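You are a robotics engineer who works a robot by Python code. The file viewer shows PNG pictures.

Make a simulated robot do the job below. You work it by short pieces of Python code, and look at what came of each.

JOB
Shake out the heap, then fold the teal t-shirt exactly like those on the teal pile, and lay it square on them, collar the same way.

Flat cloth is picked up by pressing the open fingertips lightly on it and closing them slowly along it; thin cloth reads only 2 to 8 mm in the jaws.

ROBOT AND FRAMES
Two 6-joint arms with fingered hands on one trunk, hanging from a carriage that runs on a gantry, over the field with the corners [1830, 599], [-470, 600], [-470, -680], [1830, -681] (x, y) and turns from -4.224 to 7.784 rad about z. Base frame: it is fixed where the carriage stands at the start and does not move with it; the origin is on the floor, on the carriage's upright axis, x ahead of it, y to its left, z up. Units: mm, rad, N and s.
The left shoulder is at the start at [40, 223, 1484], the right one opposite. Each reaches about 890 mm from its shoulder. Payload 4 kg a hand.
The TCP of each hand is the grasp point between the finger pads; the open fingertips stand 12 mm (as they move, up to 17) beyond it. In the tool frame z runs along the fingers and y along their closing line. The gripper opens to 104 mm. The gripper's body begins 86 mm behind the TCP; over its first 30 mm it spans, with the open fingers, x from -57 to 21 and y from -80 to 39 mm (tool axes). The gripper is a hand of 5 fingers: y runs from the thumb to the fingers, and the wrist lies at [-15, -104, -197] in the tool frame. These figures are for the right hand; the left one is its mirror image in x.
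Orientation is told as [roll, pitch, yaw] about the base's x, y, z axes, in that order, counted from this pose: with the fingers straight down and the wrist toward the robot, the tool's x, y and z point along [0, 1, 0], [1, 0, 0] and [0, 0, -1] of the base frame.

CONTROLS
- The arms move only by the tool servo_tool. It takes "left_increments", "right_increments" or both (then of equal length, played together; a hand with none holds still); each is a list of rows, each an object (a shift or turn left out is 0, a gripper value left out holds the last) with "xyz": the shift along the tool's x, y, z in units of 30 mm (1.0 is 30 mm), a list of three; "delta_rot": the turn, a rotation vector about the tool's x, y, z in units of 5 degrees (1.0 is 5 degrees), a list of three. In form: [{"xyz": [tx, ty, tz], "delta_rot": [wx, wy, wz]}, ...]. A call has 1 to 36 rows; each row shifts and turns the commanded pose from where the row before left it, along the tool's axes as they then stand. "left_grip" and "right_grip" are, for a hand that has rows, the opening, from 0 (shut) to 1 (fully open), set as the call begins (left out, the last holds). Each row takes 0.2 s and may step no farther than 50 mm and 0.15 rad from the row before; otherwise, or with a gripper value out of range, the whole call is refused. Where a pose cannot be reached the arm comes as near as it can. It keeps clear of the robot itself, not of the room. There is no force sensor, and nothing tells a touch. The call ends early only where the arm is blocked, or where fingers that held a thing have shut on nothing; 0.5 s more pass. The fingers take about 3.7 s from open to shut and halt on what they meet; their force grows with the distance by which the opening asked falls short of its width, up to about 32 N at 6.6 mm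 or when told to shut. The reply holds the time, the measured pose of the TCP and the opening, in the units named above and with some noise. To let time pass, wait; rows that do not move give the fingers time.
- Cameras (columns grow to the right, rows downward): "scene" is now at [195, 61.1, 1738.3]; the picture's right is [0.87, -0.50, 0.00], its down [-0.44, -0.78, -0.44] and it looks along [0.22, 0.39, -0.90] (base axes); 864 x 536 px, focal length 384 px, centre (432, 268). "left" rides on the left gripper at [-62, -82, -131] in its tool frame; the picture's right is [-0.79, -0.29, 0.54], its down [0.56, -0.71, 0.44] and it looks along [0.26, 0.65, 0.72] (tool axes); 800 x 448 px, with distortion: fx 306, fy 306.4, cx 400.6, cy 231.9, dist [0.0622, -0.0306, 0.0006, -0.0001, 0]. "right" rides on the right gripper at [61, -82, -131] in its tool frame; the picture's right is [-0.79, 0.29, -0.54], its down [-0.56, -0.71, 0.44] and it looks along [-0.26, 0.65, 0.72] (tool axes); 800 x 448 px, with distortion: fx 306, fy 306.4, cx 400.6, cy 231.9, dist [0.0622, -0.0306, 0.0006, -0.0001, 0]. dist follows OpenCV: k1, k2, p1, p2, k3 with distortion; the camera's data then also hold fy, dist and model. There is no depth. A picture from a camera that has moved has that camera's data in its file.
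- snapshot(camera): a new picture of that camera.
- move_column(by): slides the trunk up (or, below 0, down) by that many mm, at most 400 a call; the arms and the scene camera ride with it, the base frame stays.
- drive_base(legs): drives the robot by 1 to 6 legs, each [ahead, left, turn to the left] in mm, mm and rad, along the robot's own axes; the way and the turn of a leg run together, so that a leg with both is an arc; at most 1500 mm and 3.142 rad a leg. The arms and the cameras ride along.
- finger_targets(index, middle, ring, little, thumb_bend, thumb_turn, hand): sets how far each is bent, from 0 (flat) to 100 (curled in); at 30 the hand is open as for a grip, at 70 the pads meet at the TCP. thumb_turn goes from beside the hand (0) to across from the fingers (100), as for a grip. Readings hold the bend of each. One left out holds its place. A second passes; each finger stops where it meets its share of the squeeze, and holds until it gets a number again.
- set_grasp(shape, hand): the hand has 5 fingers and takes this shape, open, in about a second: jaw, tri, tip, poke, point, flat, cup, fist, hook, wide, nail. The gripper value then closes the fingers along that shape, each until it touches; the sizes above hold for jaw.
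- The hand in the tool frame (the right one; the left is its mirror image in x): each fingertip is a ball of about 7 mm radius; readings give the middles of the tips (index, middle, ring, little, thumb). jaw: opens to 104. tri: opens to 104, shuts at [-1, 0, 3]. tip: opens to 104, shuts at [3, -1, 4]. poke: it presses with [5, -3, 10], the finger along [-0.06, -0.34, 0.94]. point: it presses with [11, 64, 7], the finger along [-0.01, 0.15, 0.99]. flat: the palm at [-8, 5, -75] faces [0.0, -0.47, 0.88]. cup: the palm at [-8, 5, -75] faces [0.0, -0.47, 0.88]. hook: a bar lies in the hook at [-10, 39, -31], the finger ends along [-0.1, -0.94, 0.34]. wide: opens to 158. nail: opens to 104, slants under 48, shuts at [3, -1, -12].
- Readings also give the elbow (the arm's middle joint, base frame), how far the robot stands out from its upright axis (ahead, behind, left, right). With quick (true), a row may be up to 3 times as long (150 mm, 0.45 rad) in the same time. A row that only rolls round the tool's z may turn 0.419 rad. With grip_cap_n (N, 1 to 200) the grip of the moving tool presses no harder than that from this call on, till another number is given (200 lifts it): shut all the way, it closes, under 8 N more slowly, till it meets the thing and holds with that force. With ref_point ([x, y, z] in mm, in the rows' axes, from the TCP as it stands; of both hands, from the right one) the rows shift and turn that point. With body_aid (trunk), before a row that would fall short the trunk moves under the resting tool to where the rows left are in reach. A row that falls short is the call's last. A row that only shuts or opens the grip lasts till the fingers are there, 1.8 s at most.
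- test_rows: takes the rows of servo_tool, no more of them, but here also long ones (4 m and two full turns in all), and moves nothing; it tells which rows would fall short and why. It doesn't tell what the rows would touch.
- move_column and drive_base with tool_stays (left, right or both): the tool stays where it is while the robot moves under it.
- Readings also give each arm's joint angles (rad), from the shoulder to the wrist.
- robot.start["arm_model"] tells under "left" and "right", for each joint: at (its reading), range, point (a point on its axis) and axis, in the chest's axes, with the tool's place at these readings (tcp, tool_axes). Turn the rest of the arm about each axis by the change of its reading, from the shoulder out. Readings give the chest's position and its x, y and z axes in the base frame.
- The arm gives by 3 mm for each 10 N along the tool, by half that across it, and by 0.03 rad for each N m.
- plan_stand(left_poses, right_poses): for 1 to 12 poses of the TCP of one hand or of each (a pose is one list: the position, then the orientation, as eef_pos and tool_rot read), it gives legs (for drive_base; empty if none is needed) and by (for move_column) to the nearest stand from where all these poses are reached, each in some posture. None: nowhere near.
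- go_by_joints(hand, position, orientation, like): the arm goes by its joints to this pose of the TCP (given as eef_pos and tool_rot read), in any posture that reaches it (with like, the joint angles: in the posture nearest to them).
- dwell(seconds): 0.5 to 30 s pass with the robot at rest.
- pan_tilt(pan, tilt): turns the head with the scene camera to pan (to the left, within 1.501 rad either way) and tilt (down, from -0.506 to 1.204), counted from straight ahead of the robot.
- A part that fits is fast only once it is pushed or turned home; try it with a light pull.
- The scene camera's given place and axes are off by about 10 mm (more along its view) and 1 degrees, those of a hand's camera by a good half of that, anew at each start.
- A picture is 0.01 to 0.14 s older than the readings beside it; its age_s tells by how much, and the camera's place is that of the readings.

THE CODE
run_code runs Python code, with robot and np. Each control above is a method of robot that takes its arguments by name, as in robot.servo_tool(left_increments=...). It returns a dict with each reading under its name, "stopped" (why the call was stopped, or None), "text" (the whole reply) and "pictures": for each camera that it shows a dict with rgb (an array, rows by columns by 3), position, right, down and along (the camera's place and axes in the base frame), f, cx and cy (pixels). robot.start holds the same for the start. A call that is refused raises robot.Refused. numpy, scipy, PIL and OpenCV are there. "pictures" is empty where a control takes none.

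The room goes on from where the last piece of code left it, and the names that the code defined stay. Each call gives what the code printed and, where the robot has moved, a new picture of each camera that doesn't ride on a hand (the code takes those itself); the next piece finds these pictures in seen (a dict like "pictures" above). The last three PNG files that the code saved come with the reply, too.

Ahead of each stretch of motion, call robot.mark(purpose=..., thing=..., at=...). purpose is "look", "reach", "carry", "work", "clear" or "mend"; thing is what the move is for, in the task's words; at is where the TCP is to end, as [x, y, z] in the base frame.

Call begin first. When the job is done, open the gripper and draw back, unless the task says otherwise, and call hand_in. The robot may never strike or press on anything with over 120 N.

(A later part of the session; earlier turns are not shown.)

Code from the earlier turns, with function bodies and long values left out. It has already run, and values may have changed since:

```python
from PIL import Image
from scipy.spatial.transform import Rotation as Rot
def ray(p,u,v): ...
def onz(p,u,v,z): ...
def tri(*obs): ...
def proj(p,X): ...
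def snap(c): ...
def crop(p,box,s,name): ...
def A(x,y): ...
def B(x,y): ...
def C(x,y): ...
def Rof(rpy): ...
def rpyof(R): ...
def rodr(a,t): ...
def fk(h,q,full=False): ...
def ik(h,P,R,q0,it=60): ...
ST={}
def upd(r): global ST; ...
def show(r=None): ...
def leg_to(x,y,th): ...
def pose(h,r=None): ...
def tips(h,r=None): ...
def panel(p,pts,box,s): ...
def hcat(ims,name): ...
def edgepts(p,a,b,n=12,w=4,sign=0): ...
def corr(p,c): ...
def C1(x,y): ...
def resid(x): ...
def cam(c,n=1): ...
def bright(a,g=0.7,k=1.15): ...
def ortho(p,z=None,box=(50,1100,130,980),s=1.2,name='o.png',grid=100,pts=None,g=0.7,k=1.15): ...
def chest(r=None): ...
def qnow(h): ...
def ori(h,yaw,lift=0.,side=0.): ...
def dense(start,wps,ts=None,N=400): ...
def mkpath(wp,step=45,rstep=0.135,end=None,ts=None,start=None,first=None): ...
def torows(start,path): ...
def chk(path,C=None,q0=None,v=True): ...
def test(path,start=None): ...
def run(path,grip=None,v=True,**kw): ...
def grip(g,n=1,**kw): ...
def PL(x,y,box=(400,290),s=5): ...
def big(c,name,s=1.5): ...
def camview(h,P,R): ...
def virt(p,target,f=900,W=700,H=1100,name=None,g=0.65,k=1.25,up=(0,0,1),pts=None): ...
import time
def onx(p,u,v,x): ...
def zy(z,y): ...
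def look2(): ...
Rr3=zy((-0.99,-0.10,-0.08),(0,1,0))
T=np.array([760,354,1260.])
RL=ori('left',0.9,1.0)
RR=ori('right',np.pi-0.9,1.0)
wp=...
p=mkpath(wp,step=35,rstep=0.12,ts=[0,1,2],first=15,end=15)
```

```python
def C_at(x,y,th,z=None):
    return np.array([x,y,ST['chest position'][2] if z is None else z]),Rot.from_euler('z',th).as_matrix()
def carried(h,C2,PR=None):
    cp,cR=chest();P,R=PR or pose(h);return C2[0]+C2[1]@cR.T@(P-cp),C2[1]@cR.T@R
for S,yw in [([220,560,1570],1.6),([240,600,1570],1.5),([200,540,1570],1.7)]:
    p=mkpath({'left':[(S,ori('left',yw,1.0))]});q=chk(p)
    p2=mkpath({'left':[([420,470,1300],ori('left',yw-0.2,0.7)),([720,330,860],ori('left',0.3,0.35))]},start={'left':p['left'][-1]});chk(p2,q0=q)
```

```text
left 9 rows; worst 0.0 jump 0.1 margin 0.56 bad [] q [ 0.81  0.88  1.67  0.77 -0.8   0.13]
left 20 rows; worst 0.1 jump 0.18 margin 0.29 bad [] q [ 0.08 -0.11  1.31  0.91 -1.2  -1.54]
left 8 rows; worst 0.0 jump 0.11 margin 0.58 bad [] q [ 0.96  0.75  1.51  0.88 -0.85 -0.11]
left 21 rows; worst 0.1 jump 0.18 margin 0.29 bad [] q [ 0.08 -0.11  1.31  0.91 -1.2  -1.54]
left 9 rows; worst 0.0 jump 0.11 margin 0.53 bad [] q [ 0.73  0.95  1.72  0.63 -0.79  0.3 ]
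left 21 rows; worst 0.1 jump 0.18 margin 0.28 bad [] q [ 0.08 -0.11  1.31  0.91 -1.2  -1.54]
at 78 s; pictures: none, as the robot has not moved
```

```python
robot.mark(purpose='mend',thing='teal t-shirt (caught in two places by the right hand)',at=[800,520,1310])
p=mkpath({'left':[([590,560,1580],ori('left',1.1,1.0))],'right':[([895,545,1420],ori('right',2.5,0.9)),([790,520,1325],ori('right',2.9,0.9))]},step=40,ts=None,end=15);chk(p)
print([round(np.linalg.norm(a[0]-b[0])) for a,b in zip(p['left'],p['right'])])
run(p)
grip({'right':0.5},n=1)
robot.mark(purpose='work',thing='lay out the teal t-shirt',at=[230,600,1580])
p=mkpath({'left':[([230,600,1585],ori('left',1.55,1.0))],'right':[([990,420,1250],ori('right',2.6,0.45))]},step=32,first=10,end=8);chk(p)
run(p);time.sleep(1)
cR8=cam('right');v=virt(cR8,[230,600,1200],f=1100,W=700,H=1200,name='a.png')
```

```text
left 8 rows; worst 0.2 jump 0.06 margin 0.43 bad [] q [ 0.95  0.03  1.98  0.52 -1.3  -0.09]
right 8 rows; worst 0.0 jump 0.12 margin 0.43 bad [] q [ 0.68  0.03  1.6   1.42 -1.4  -0.85]
[328, 329, 331, 334, 333, 330, 328, 327]
left at [ 590.6  560.6 1579.7] err [ 0.6  0.6 -0.3] 0.005 gap 0.0 t 80.6
right at [ 788.6  519.7 1325.8] err [-1.4 -0.3  0.8] 0.006 gap 0.0 t 80.6
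right gap 52.7 pos [789.0, 519.7, 1325.5] bend [50.0, 50.0, 50.0, 50.0, 50.0, 100.0] t 81.8
left 14 rows; worst 0.2 jump 0.08 margin 0.47 bad [] q [ 1.    0.73  1.5   0.8  -0.88 -0.08]
right 14 rows; worst 0.1 jump 0.06 margin 0.43 bad [] q [ 0.3   0.62  2.09  1.39 -1.32 -0.49]
left at [ 230.   600.8 1585.3] err [0.  0.8 0.3] 0.004 gap 0.0 t 85.2
right at [ 989.8  420.  1250.6] err [-0.2  0.   0.6] 0.005 gap 52.4 t 85.2
at 86 s; pictures: scene, a.png
```

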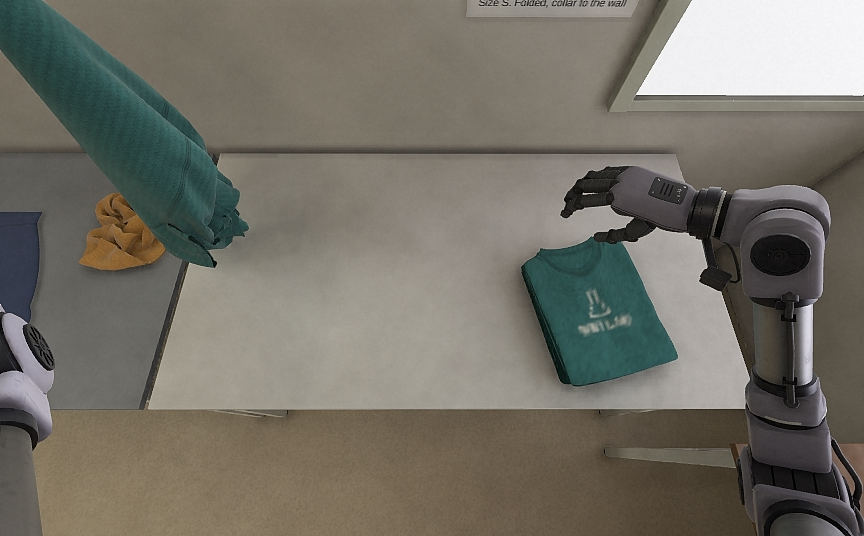

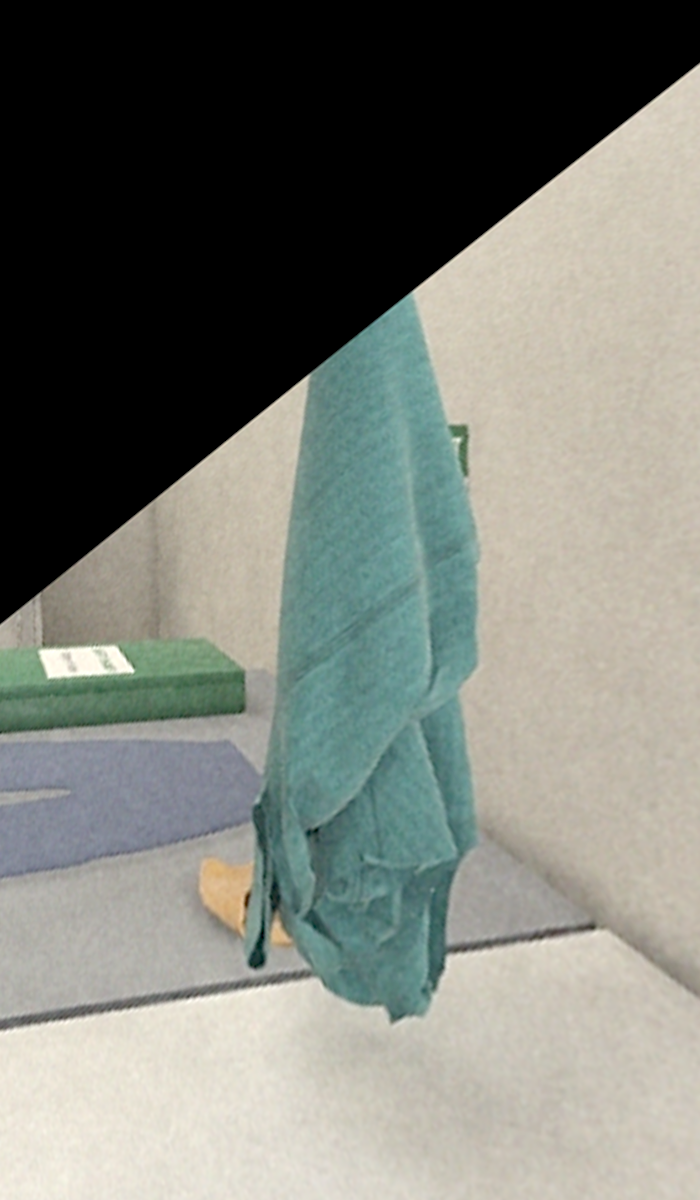

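```python
time.sleep(2)
cR8=cam('right');cS8=cam('scene')
v=virt(cR8,[230,600,1050],f=2200,W=650,H=1200);w=virt(cS8,[230,600,1080],f=2600,W=750,H=1200)
hcat([v['im'],w['im']],'a.png');big('left','b.png',1.2)
```

```text
at 89 s; pictures: a.png, b.png
```

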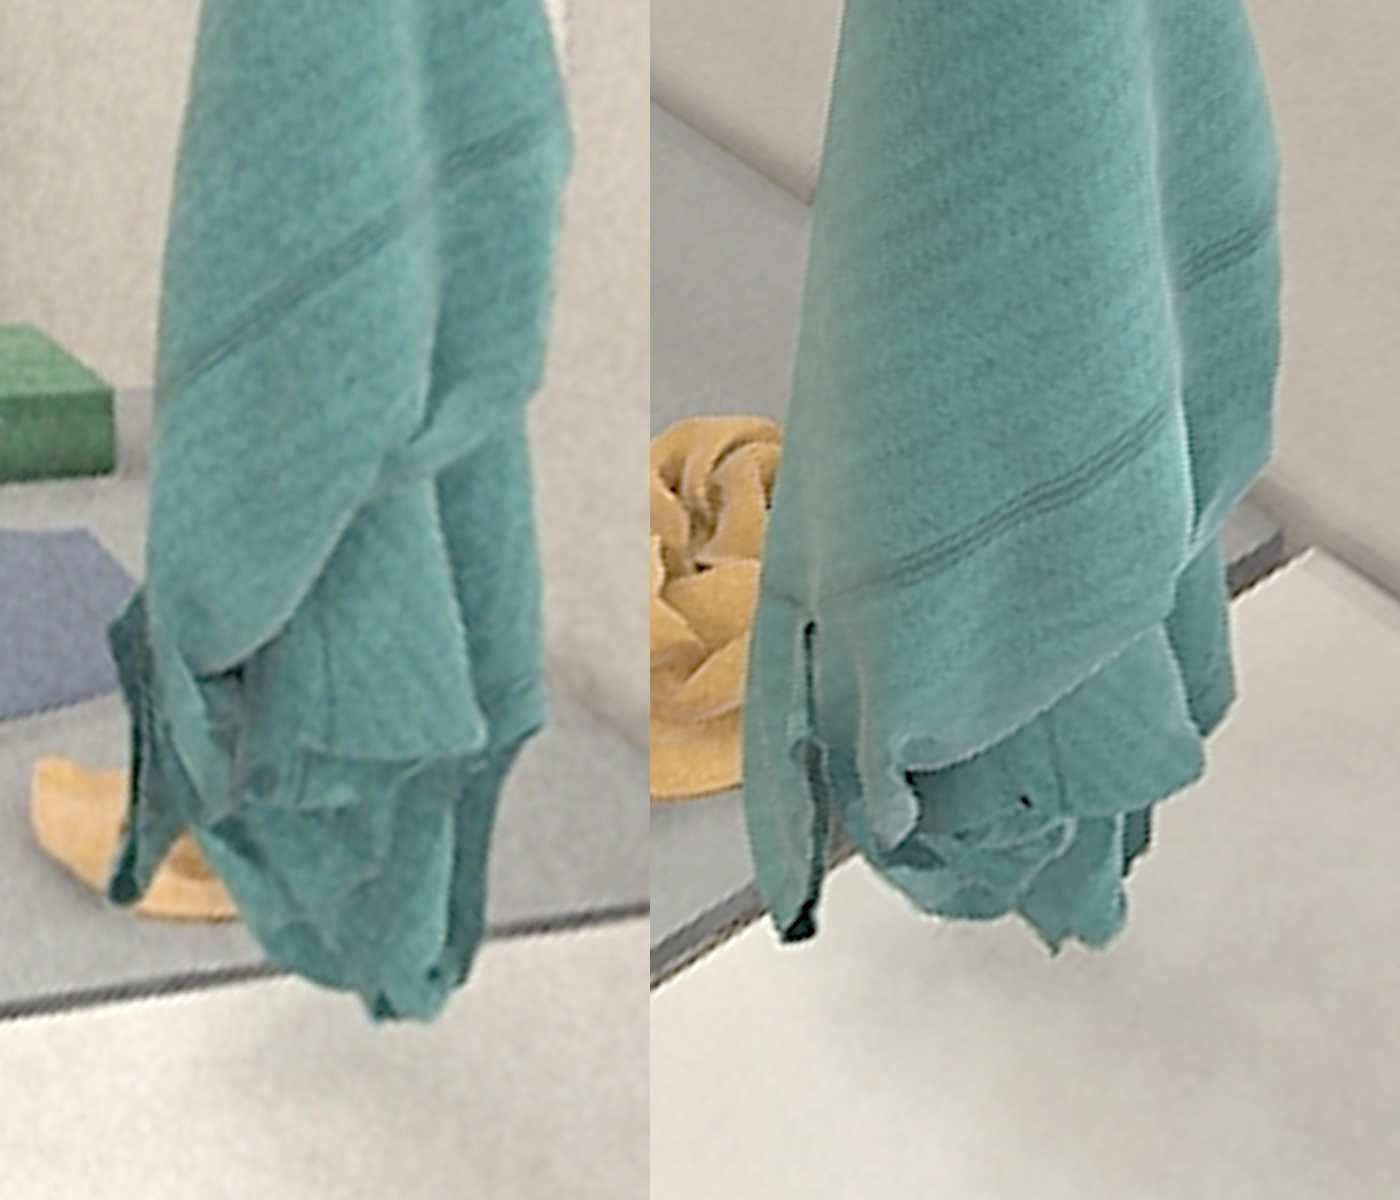

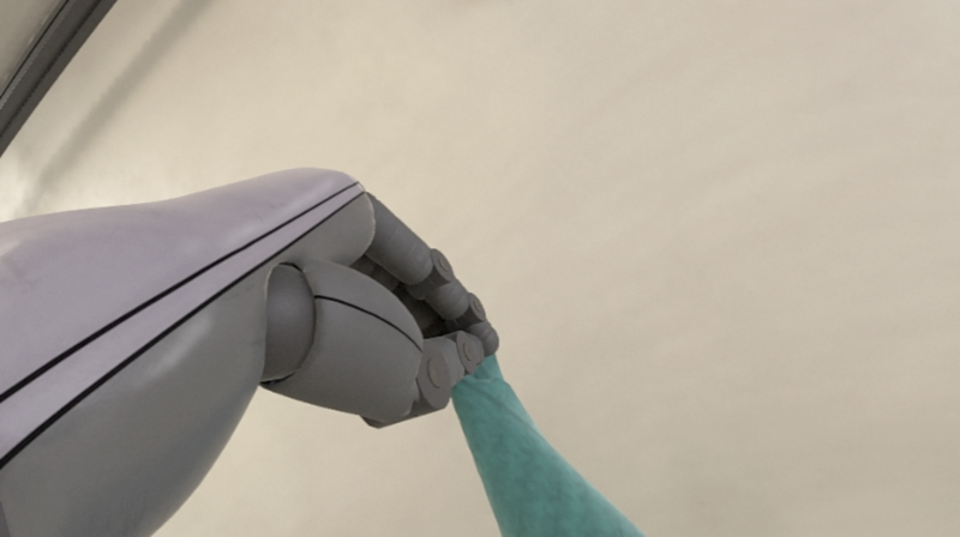

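```python
robot.mark(purpose='work',thing='lay out the teal t-shirt',at=[725,300,850])
p=mkpath({'left':[([330,550,1470],ori('left',1.5,0.9)),([540,420,1190],ori('left',1.1,0.6)),([728,305,850],ori('left',0.3,0.35))]},step=42,end=15);chk(p);test(p)
run(p)
cS9=cam('scene');ortho(cS9,810,(50,950,150,900),1.4,'a.png')
```

```text
left 24 rows; worst 0.0 jump 0.15 margin 0.24 bad [] q [ 0.02 -0.13  1.35  0.89 -1.19 -1.57]
every row is in reach
left fingertips at the last pose, as now bent (base frame): [[739.0, 302.0, 850.0], [738.0, 319.0, 849.0], [723.0, 331.0, 851.0], [714.0, 347.0, 863.0], [733.0, 308.0, 855.0]]
left at [729.6 305.4 851.3] err [1.6 0.4 1.3] 0.001 gap 0.0 t 94.9
at 95 s; pictures: scene, a.png
```

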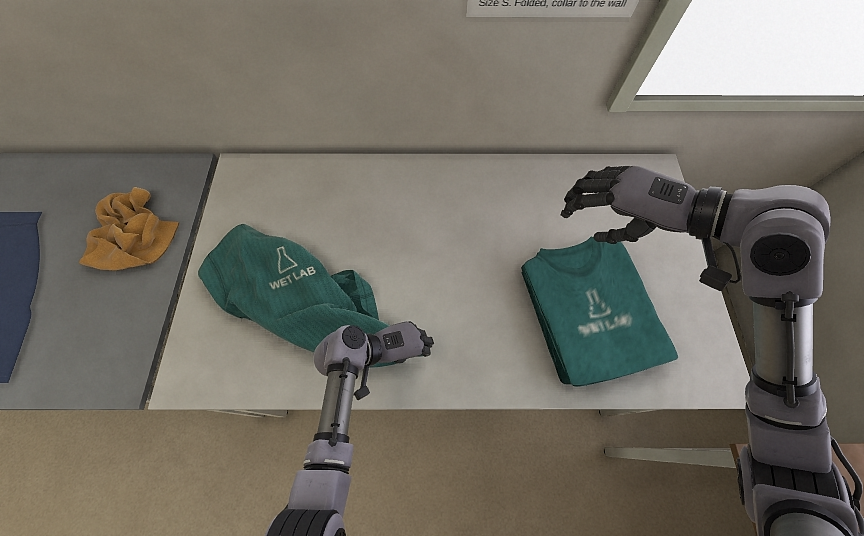

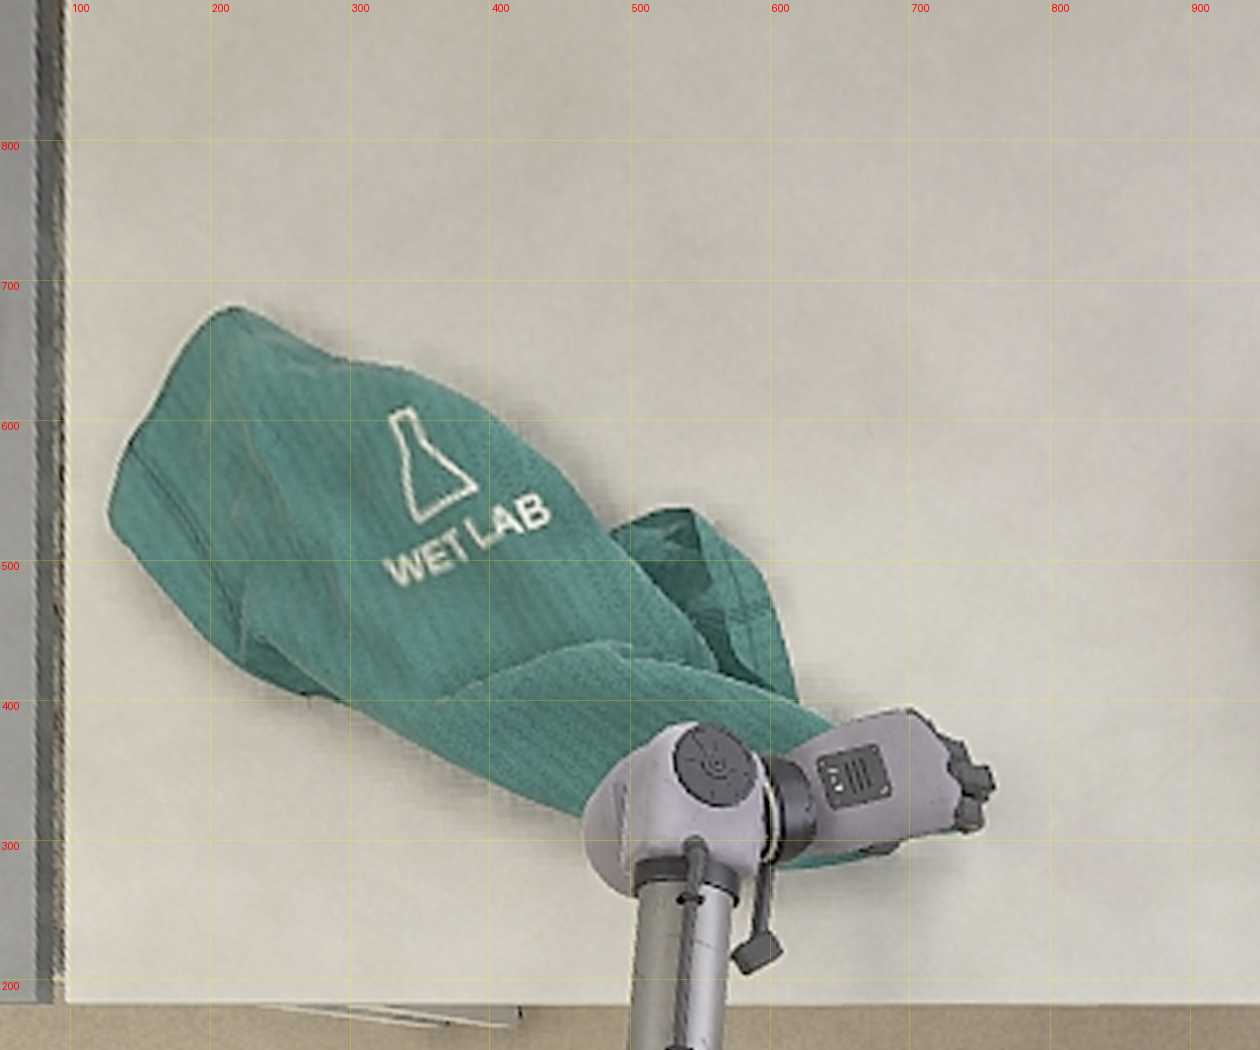

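```python
cS9=cam('scene',4);cR9=cam('right',4)
hcat([ortho(cS9,805,(470,690,360,580),3.2,None,50,g=0.6,k=1.3),ortho(cR9,805,(470,690,360,580),3.2,None,50,g=0.6,k=1.3)],'a.png')
virt(cR9,[450,470,810],f=1500,W=1200,H=700,name='b.png');
```

```text
at 95 s; pictures: a.png, b.png
```

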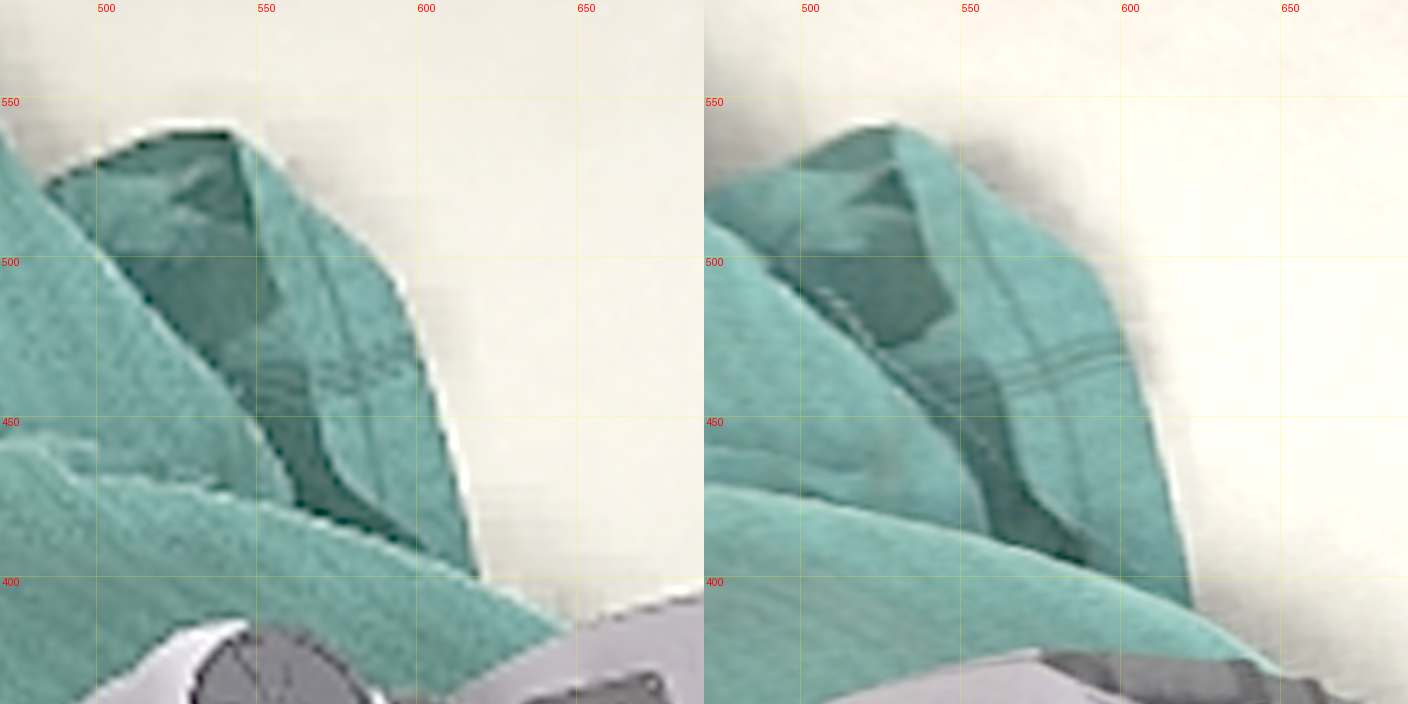

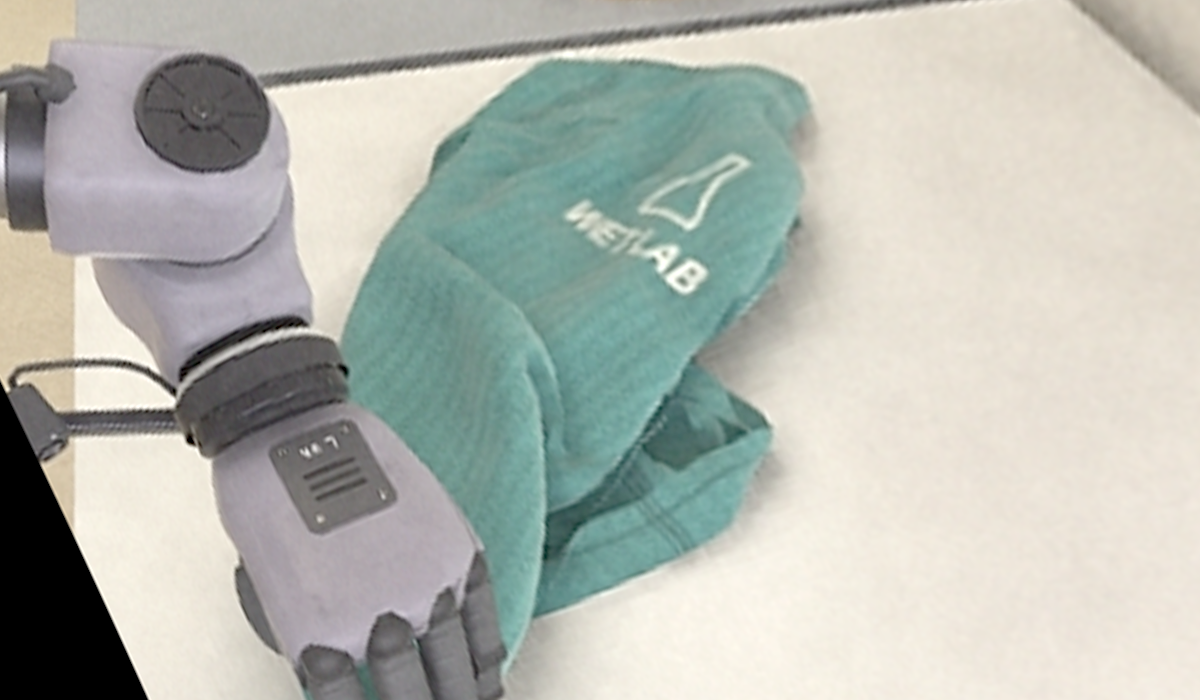

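```python
big('left','a.png',1.2);big('right','b.png',1.2)
r=robot.plan_stand(left_poses=[[700,240,880,*rpyof(ori('left',np.pi-0.9,0.2))]],right_poses=[[590,467,810,*rpyof(ori('right',np.pi+0.3))]]);print(r['text'])
print(ST['stands out'])
```

```text
legs: None
by: None
[580.0, 90.0, 290.0, 500.0]
at 95 s; pictures: scene, a.png, b.png
```

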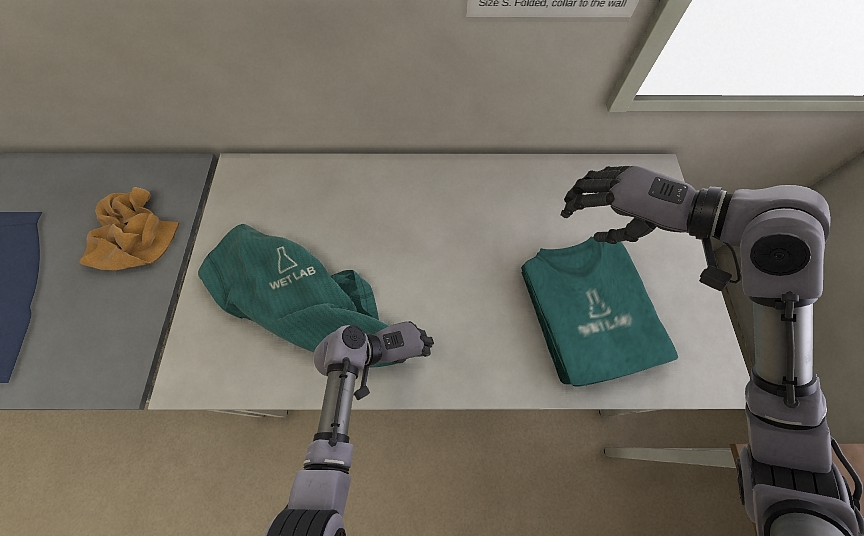

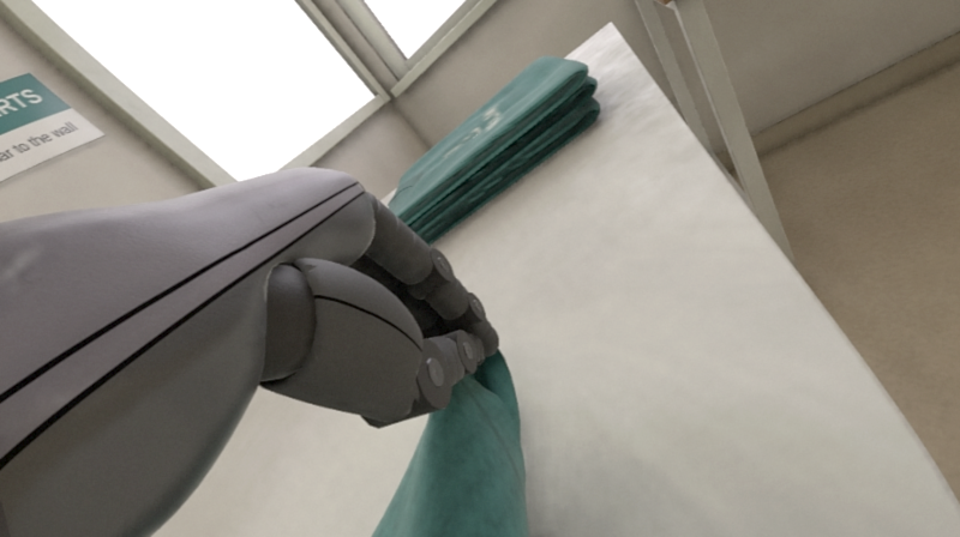

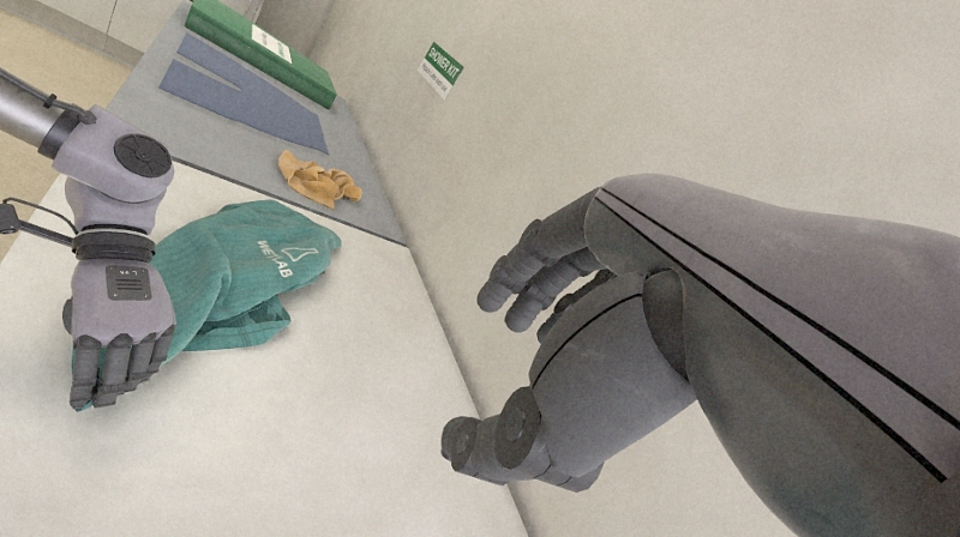

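```python
C2=C_at(715,-25,2.1)
sL=carried('left',C2);sR=carried('right',C2);print(sL[0],sR[0])
RA=ori('right',2.15)
p=mkpath({'left':[([430,250,900],ori('left',1.2,0.3))],'right':[([640,500,1000],ori('right',2.3,0.1)),([587,464,880],RA)]},start={'left':sL,'right':sR});q=chk(p,C2)
chk({'right':[(np.array([587,464,808.]),RA)]},C2,q)
```

```text
[485.842 302.286 851.34 ] [ 653.107  532.78  1250.251]
left 10 rows; worst 0.0 jump 0.05 margin 0.27 bad [] q [-0.24 -0.08  1.78  0.77 -1.04 -1.17]
right 10 rows; worst 0.1 jump 0.21 margin 0.1 bad [] q [ 0.03 -0.3   1.36 -0.31 -0.76  0.02]
right 1 rows; worst 0.0 jump 0.36 margin 0.16 bad [] q [ 0.11 -0.24  1.01 -0.38 -0.49  0.17]
at 95 s; pictures: none, as the robot has not moved
```

```python
robot.mark(purpose='reach',thing='second hem corner of the teal t-shirt',at=[587,464,808])
run(mkpath({'left':[([715,310,925],ori('left',0.4,0.35))],'right':[([1000,400,1120],ori('right',1.9,0.2))]},step=40),grip={'right':0.4})
upd(robot.drive_base(legs=[leg_to(645,-55,2.1)]));show()
cS10=cam('scene',2);ortho(cS10,805,(50,950,150,900),1.4,'a.png')
```

```text
left at [714.9 310.3 924.5] err [-0.1  0.3 -0.5] 0.005 gap 0.0 t 96.6
right at [1000.7  399.9 1120. ] err [ 0.7 -0.1  0. ] 0.003 gap 42.5 t 96.6
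time_s 98.7; left_eef_pos [402.7, 272.3, 924.8]; left_tool_rot [0.002, -0.353, 0.92]; left_finger_gap 0.0; right_eef_pos [604.8, 492.7, 1119.9]; right_tool_rot [-0.005, -0.201, 2.428]; right_finger_gap 42.5; robot x, y, heading [644.4, -54.4, 2.098]; chest position [645.3, -52.7, 1484.1]; trunk travel left (down, up) [-657.0, 143.0];
at 99 s; pictures: scene, a.png
```

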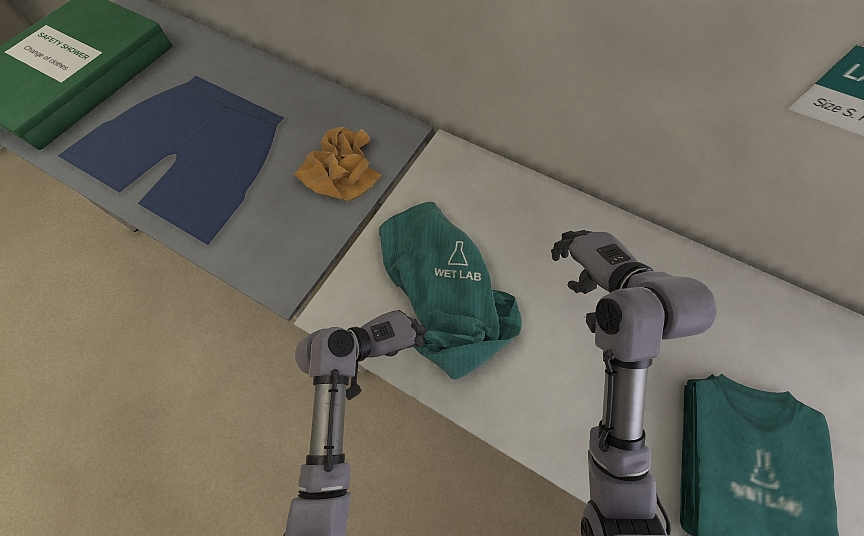

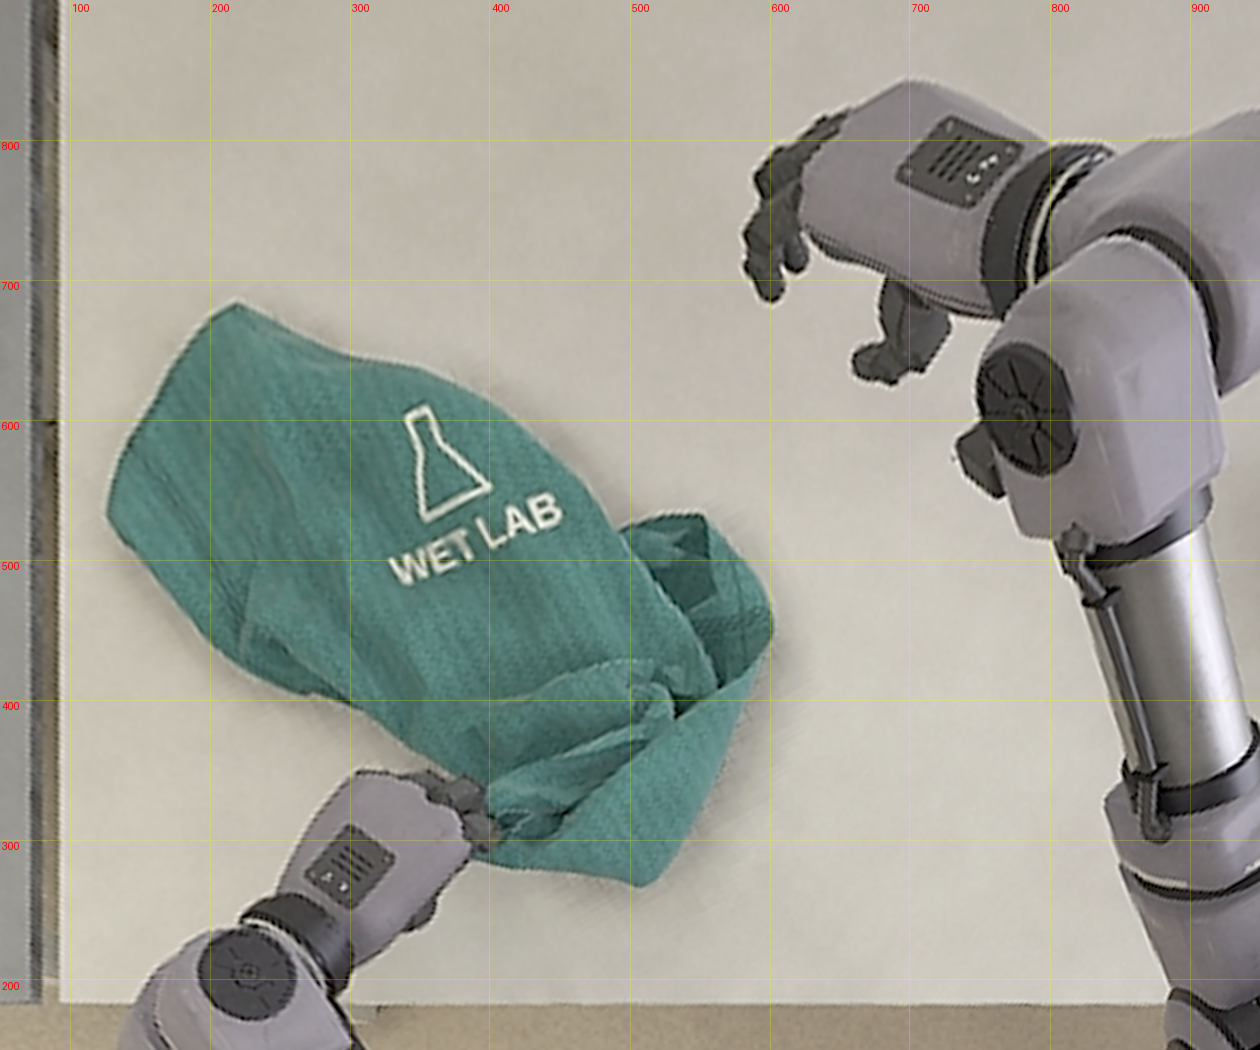

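```python
RA=ori('right',2.2)
p=mkpath({'right':[([586,462,885],RA)]},end=20);chk(p);test(p);run(p)
cR=cam('right',2);Image.fromarray(bright(cR['rgb'])).resize((1200,672),Image.BICUBIC).save('b.png')
hcat([ortho(cS10,803,(490,670,370,560),3.6,None,50,g=0.6,k=1.3),ortho(cR,803,(490,670,370,560),3.6,None,50,g=0.6,k=1.3)],'a.png')
```

```text
right 6 rows; worst 0.0 jump 0.13 margin 0.27 bad [] q [-0.01 -0.13  1.49 -0.06 -0.84 -0.12]
every row is in reach
right fingertips at the last pose, as now bent (base frame): [[564.0, 480.0, 881.0], [578.0, 491.0, 881.0], [593.0, 502.0, 884.0], [609.0, 515.0, 897.0], [604.0, 439.0, 882.0]]
right at [586.9 462.7 884.9] err [ 0.9  0.7 -0.1] 0.005 gap 42.5 t 101.3
at 101 s; pictures: scene, b.png, a.png
```

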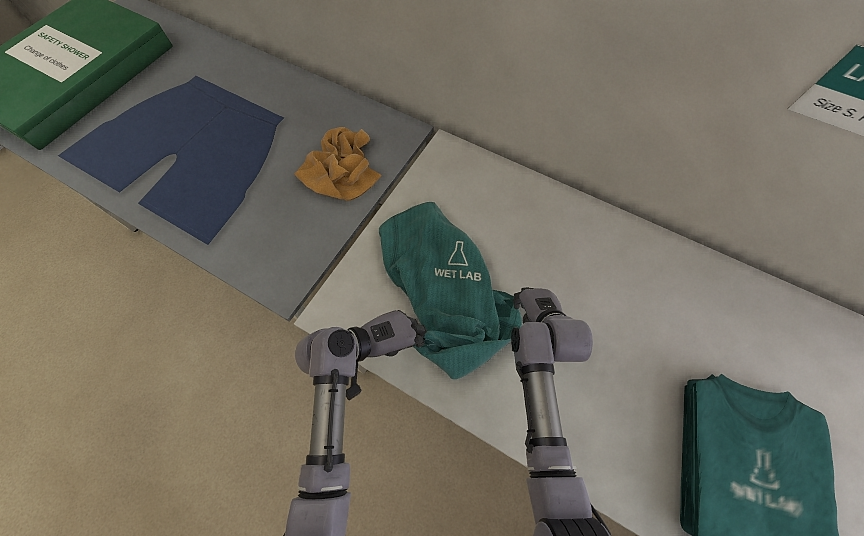

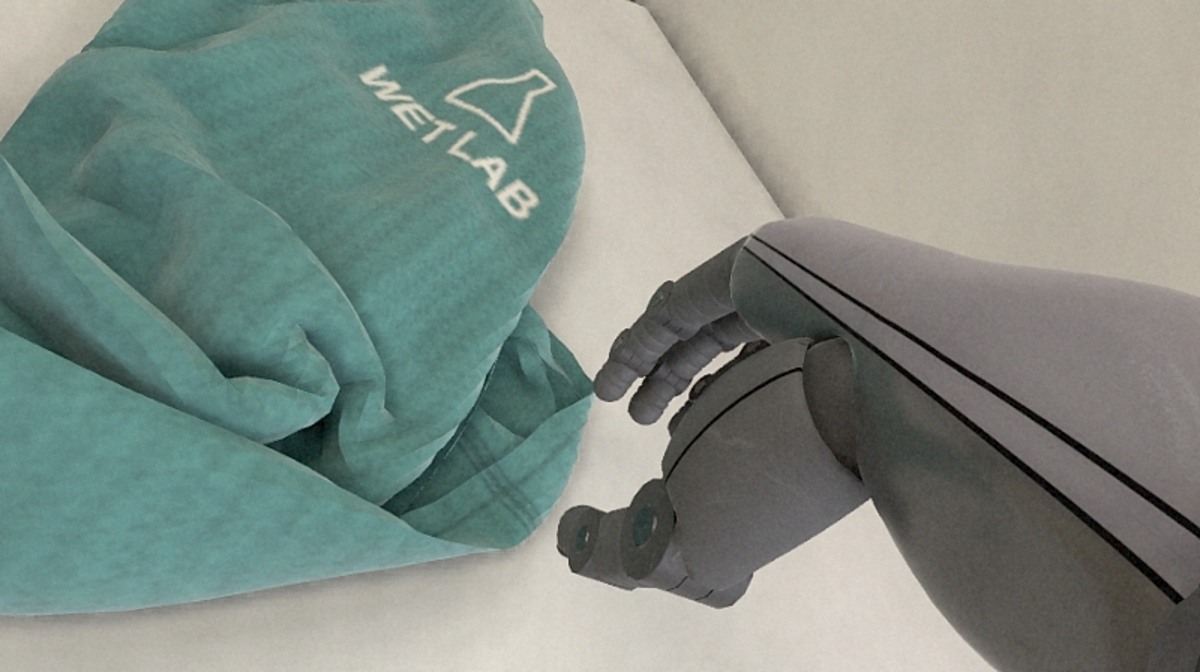

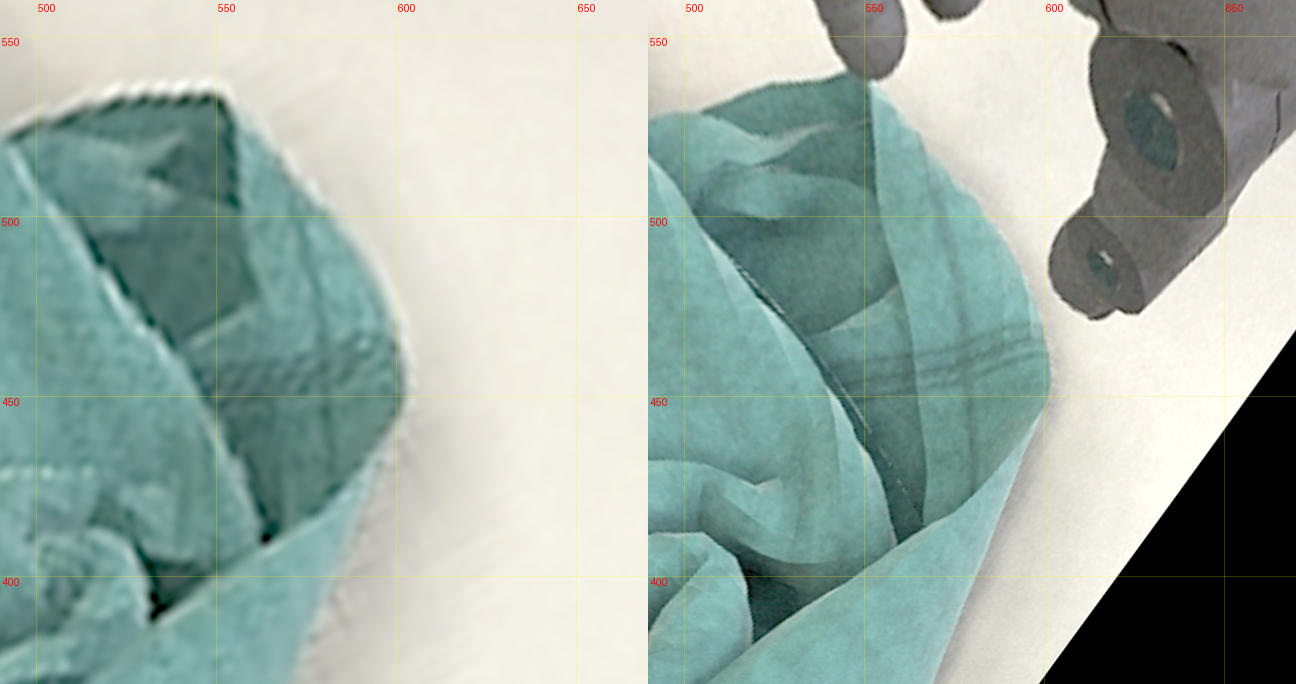

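```python
RA=ori('right',2.0)
p=mkpath({'right':[([584,463,810],RA)]},step=30,end=5);chk(p);run(p,grip={'right':0.36})
print(ST['right_bend'],ST['right_fingertips'],ST['right_tool_rot'])
cR=cam('right',2);Image.fromarray(bright(cR['rgb'])).crop((250,150,550,400)).resize((1200,1000),Image.BICUBIC).save('b.png')
```

```text
right 5 rows; worst 0.0 jump 0.13 margin 0.26 bad [] q [ 0.06 -0.14  1.1  -0.35 -0.53  0.31]
right at [582.6 464.  813.1] err [-1.4  1.   3.1] 0.003 gap 37.8 t 102.8
[56.0, 56.0, 55.0, 56.0, 56.0, 100.0] [[7.7, 23.8, 4.1], [-10.3, 25.3, 2.6], [-27.8, 26.8, 1.4], [-49.1, 27.3, -11.4], [-0.3, -27.8, 3.4]] [0.0, 0.002, 2.002]
at 103 s; pictures: scene, b.png
```

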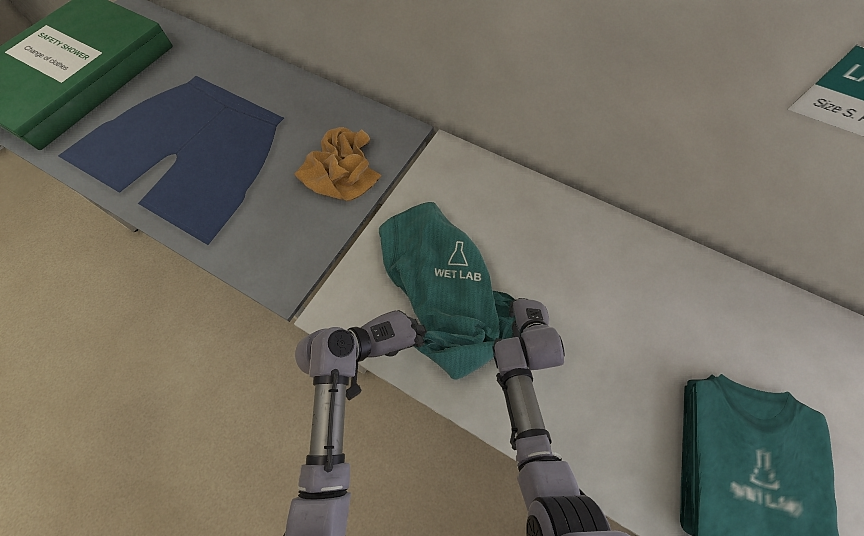

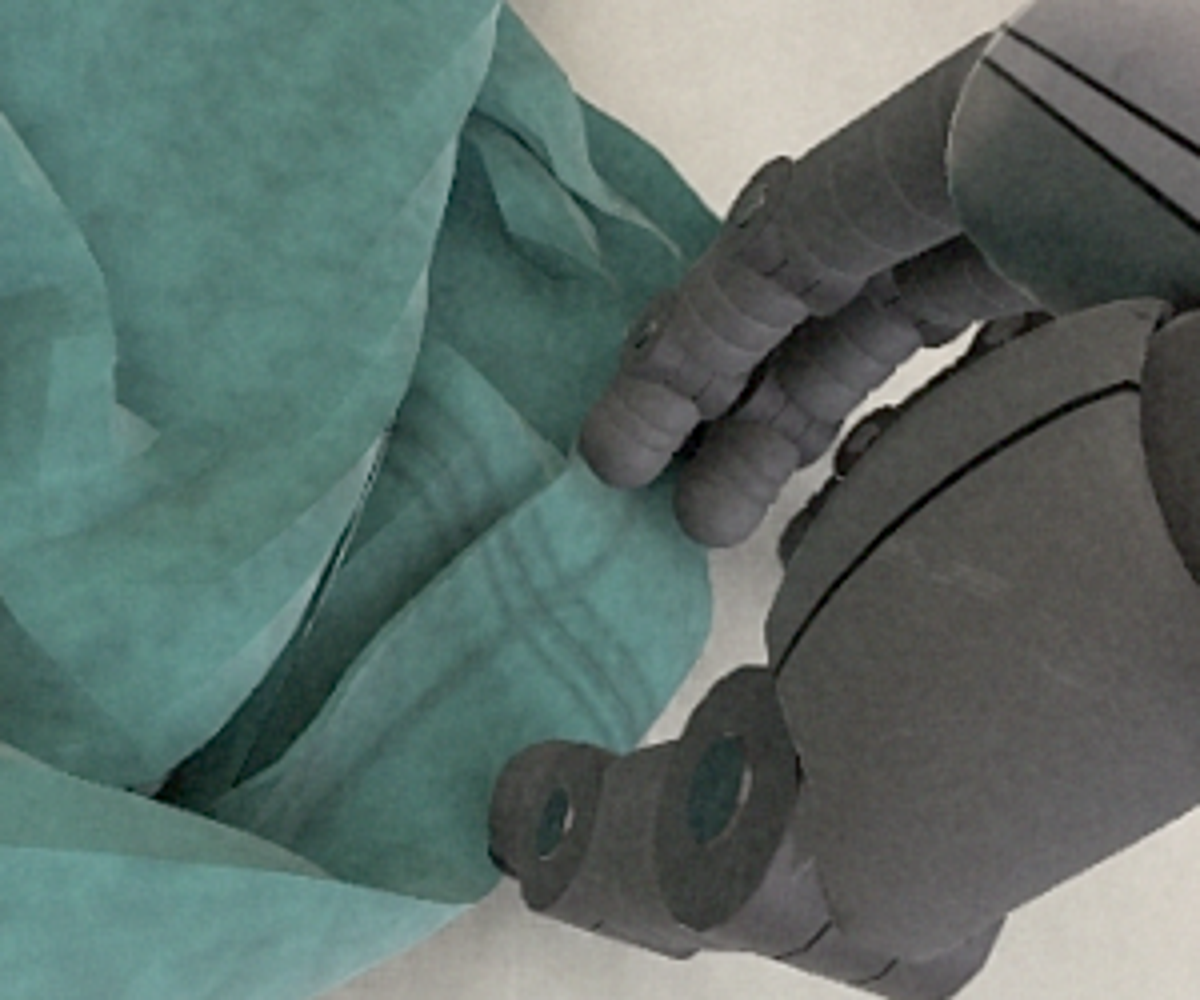

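```python
grip({'right':0},n=1);grip({'right':0},n=1)
cR=cam('right',2);Image.fromarray(bright(cR['rgb'])).crop((250,150,550,400)).resize((900,750),Image.BICUBIC).save('b.png')
C2=chest();f=C2[1][:,0];l=C2[1][:,1];print(C2)
```

```text
right gap 0.0 pos [582.5, 464.1, 813.9] bend [68.0, 70.0, 72.0, 72.0, 70.0, 100.0] t 105.0
right gap 0.0 pos [582.5, 464.2, 813.9] bend [68.0, 70.0, 72.0, 72.0, 70.0, 100.0] t 105.4
(array([ 644.9,  -52.5, 1484.1]), array([[-0.502, -0.865,  0.   ],
       [ 0.865, -0.502, -0.   ],
       [ 0.   , -0.   ,  1.   ]]))
at 105 s; pictures: scene, b.png
```

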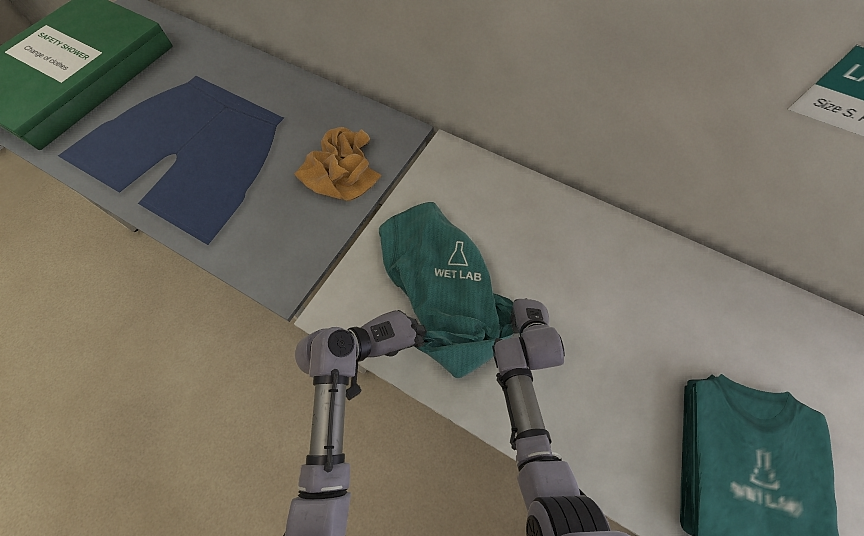

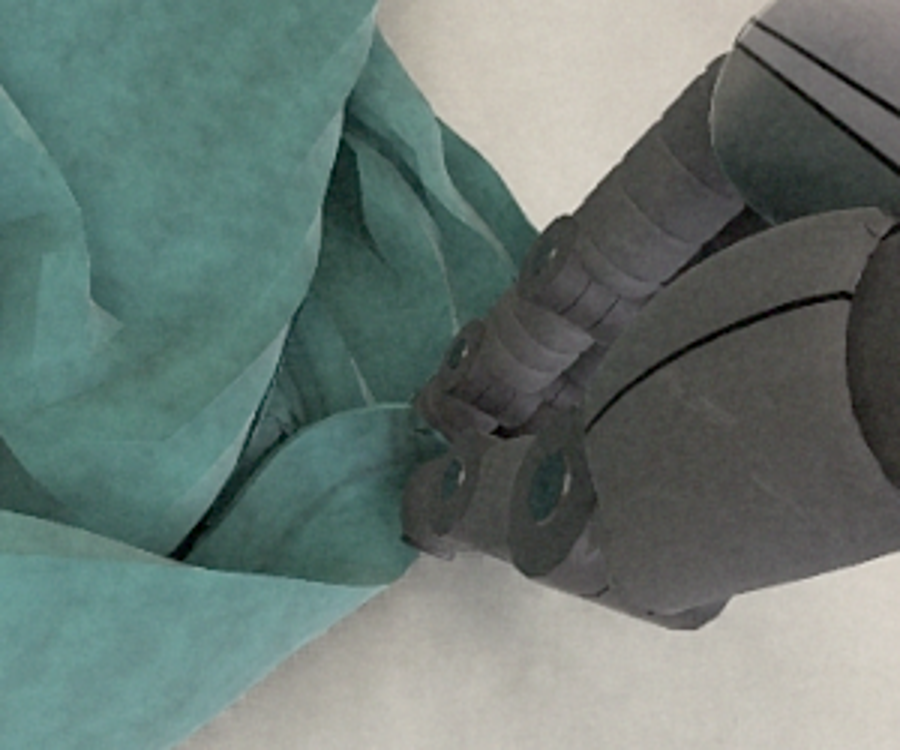

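```python
def W(fw,lat,z,C=None):
    cp,cR=C or chest();v=cp+cR@np.array([fw,lat,0.]);return np.array([v[0],v[1],z])
def HD(): return float(np.arctan2(chest()[1][1,0],chest()[1][0,0]))%(2*np.pi)
robot.mark(purpose='work',thing='shake out the teal t-shirt',at=[float(v) for v in W(620,-155,1540)])
th=HD()
p=mkpath({'left':[(W(500,150,1100),ori('left',th-0.75,0.55))],'right':[(W(500,-160,1100),ori('right',th+0.6,0.5))]},first=15);chk(p)
print([round(np.linalg.norm(a[0]-b[0])) for a,b in zip(p['left'],p['right'])])
run(p)
big('left','a.png',1.2);big('right','b.png',1.2);
```

```text
left 8 rows; worst 0.0 jump 0.1 margin 0.26 bad [] q [-0.03  0.11  2.07  0.86 -1.07 -0.71]
right 8 rows; worst 0.1 jump 0.18 margin 0.25 bad [] q [-0.06  0.02  2.11  0.64 -1.07 -0.6 ]
[285, 285, 285, 287, 291, 296, 302, 310]
left at [ 264.4  304.5 1099.9] err [ 0.2 -0.1 -0.1] 0.004 gap 0.0 t 107.6
right at [ 533.   459.3 1096.3] err [ 0.7 -0.9 -3.7] 0.007 gap 0.0 t 107.6
at 108 s; pictures: scene, a.png, b.png
```

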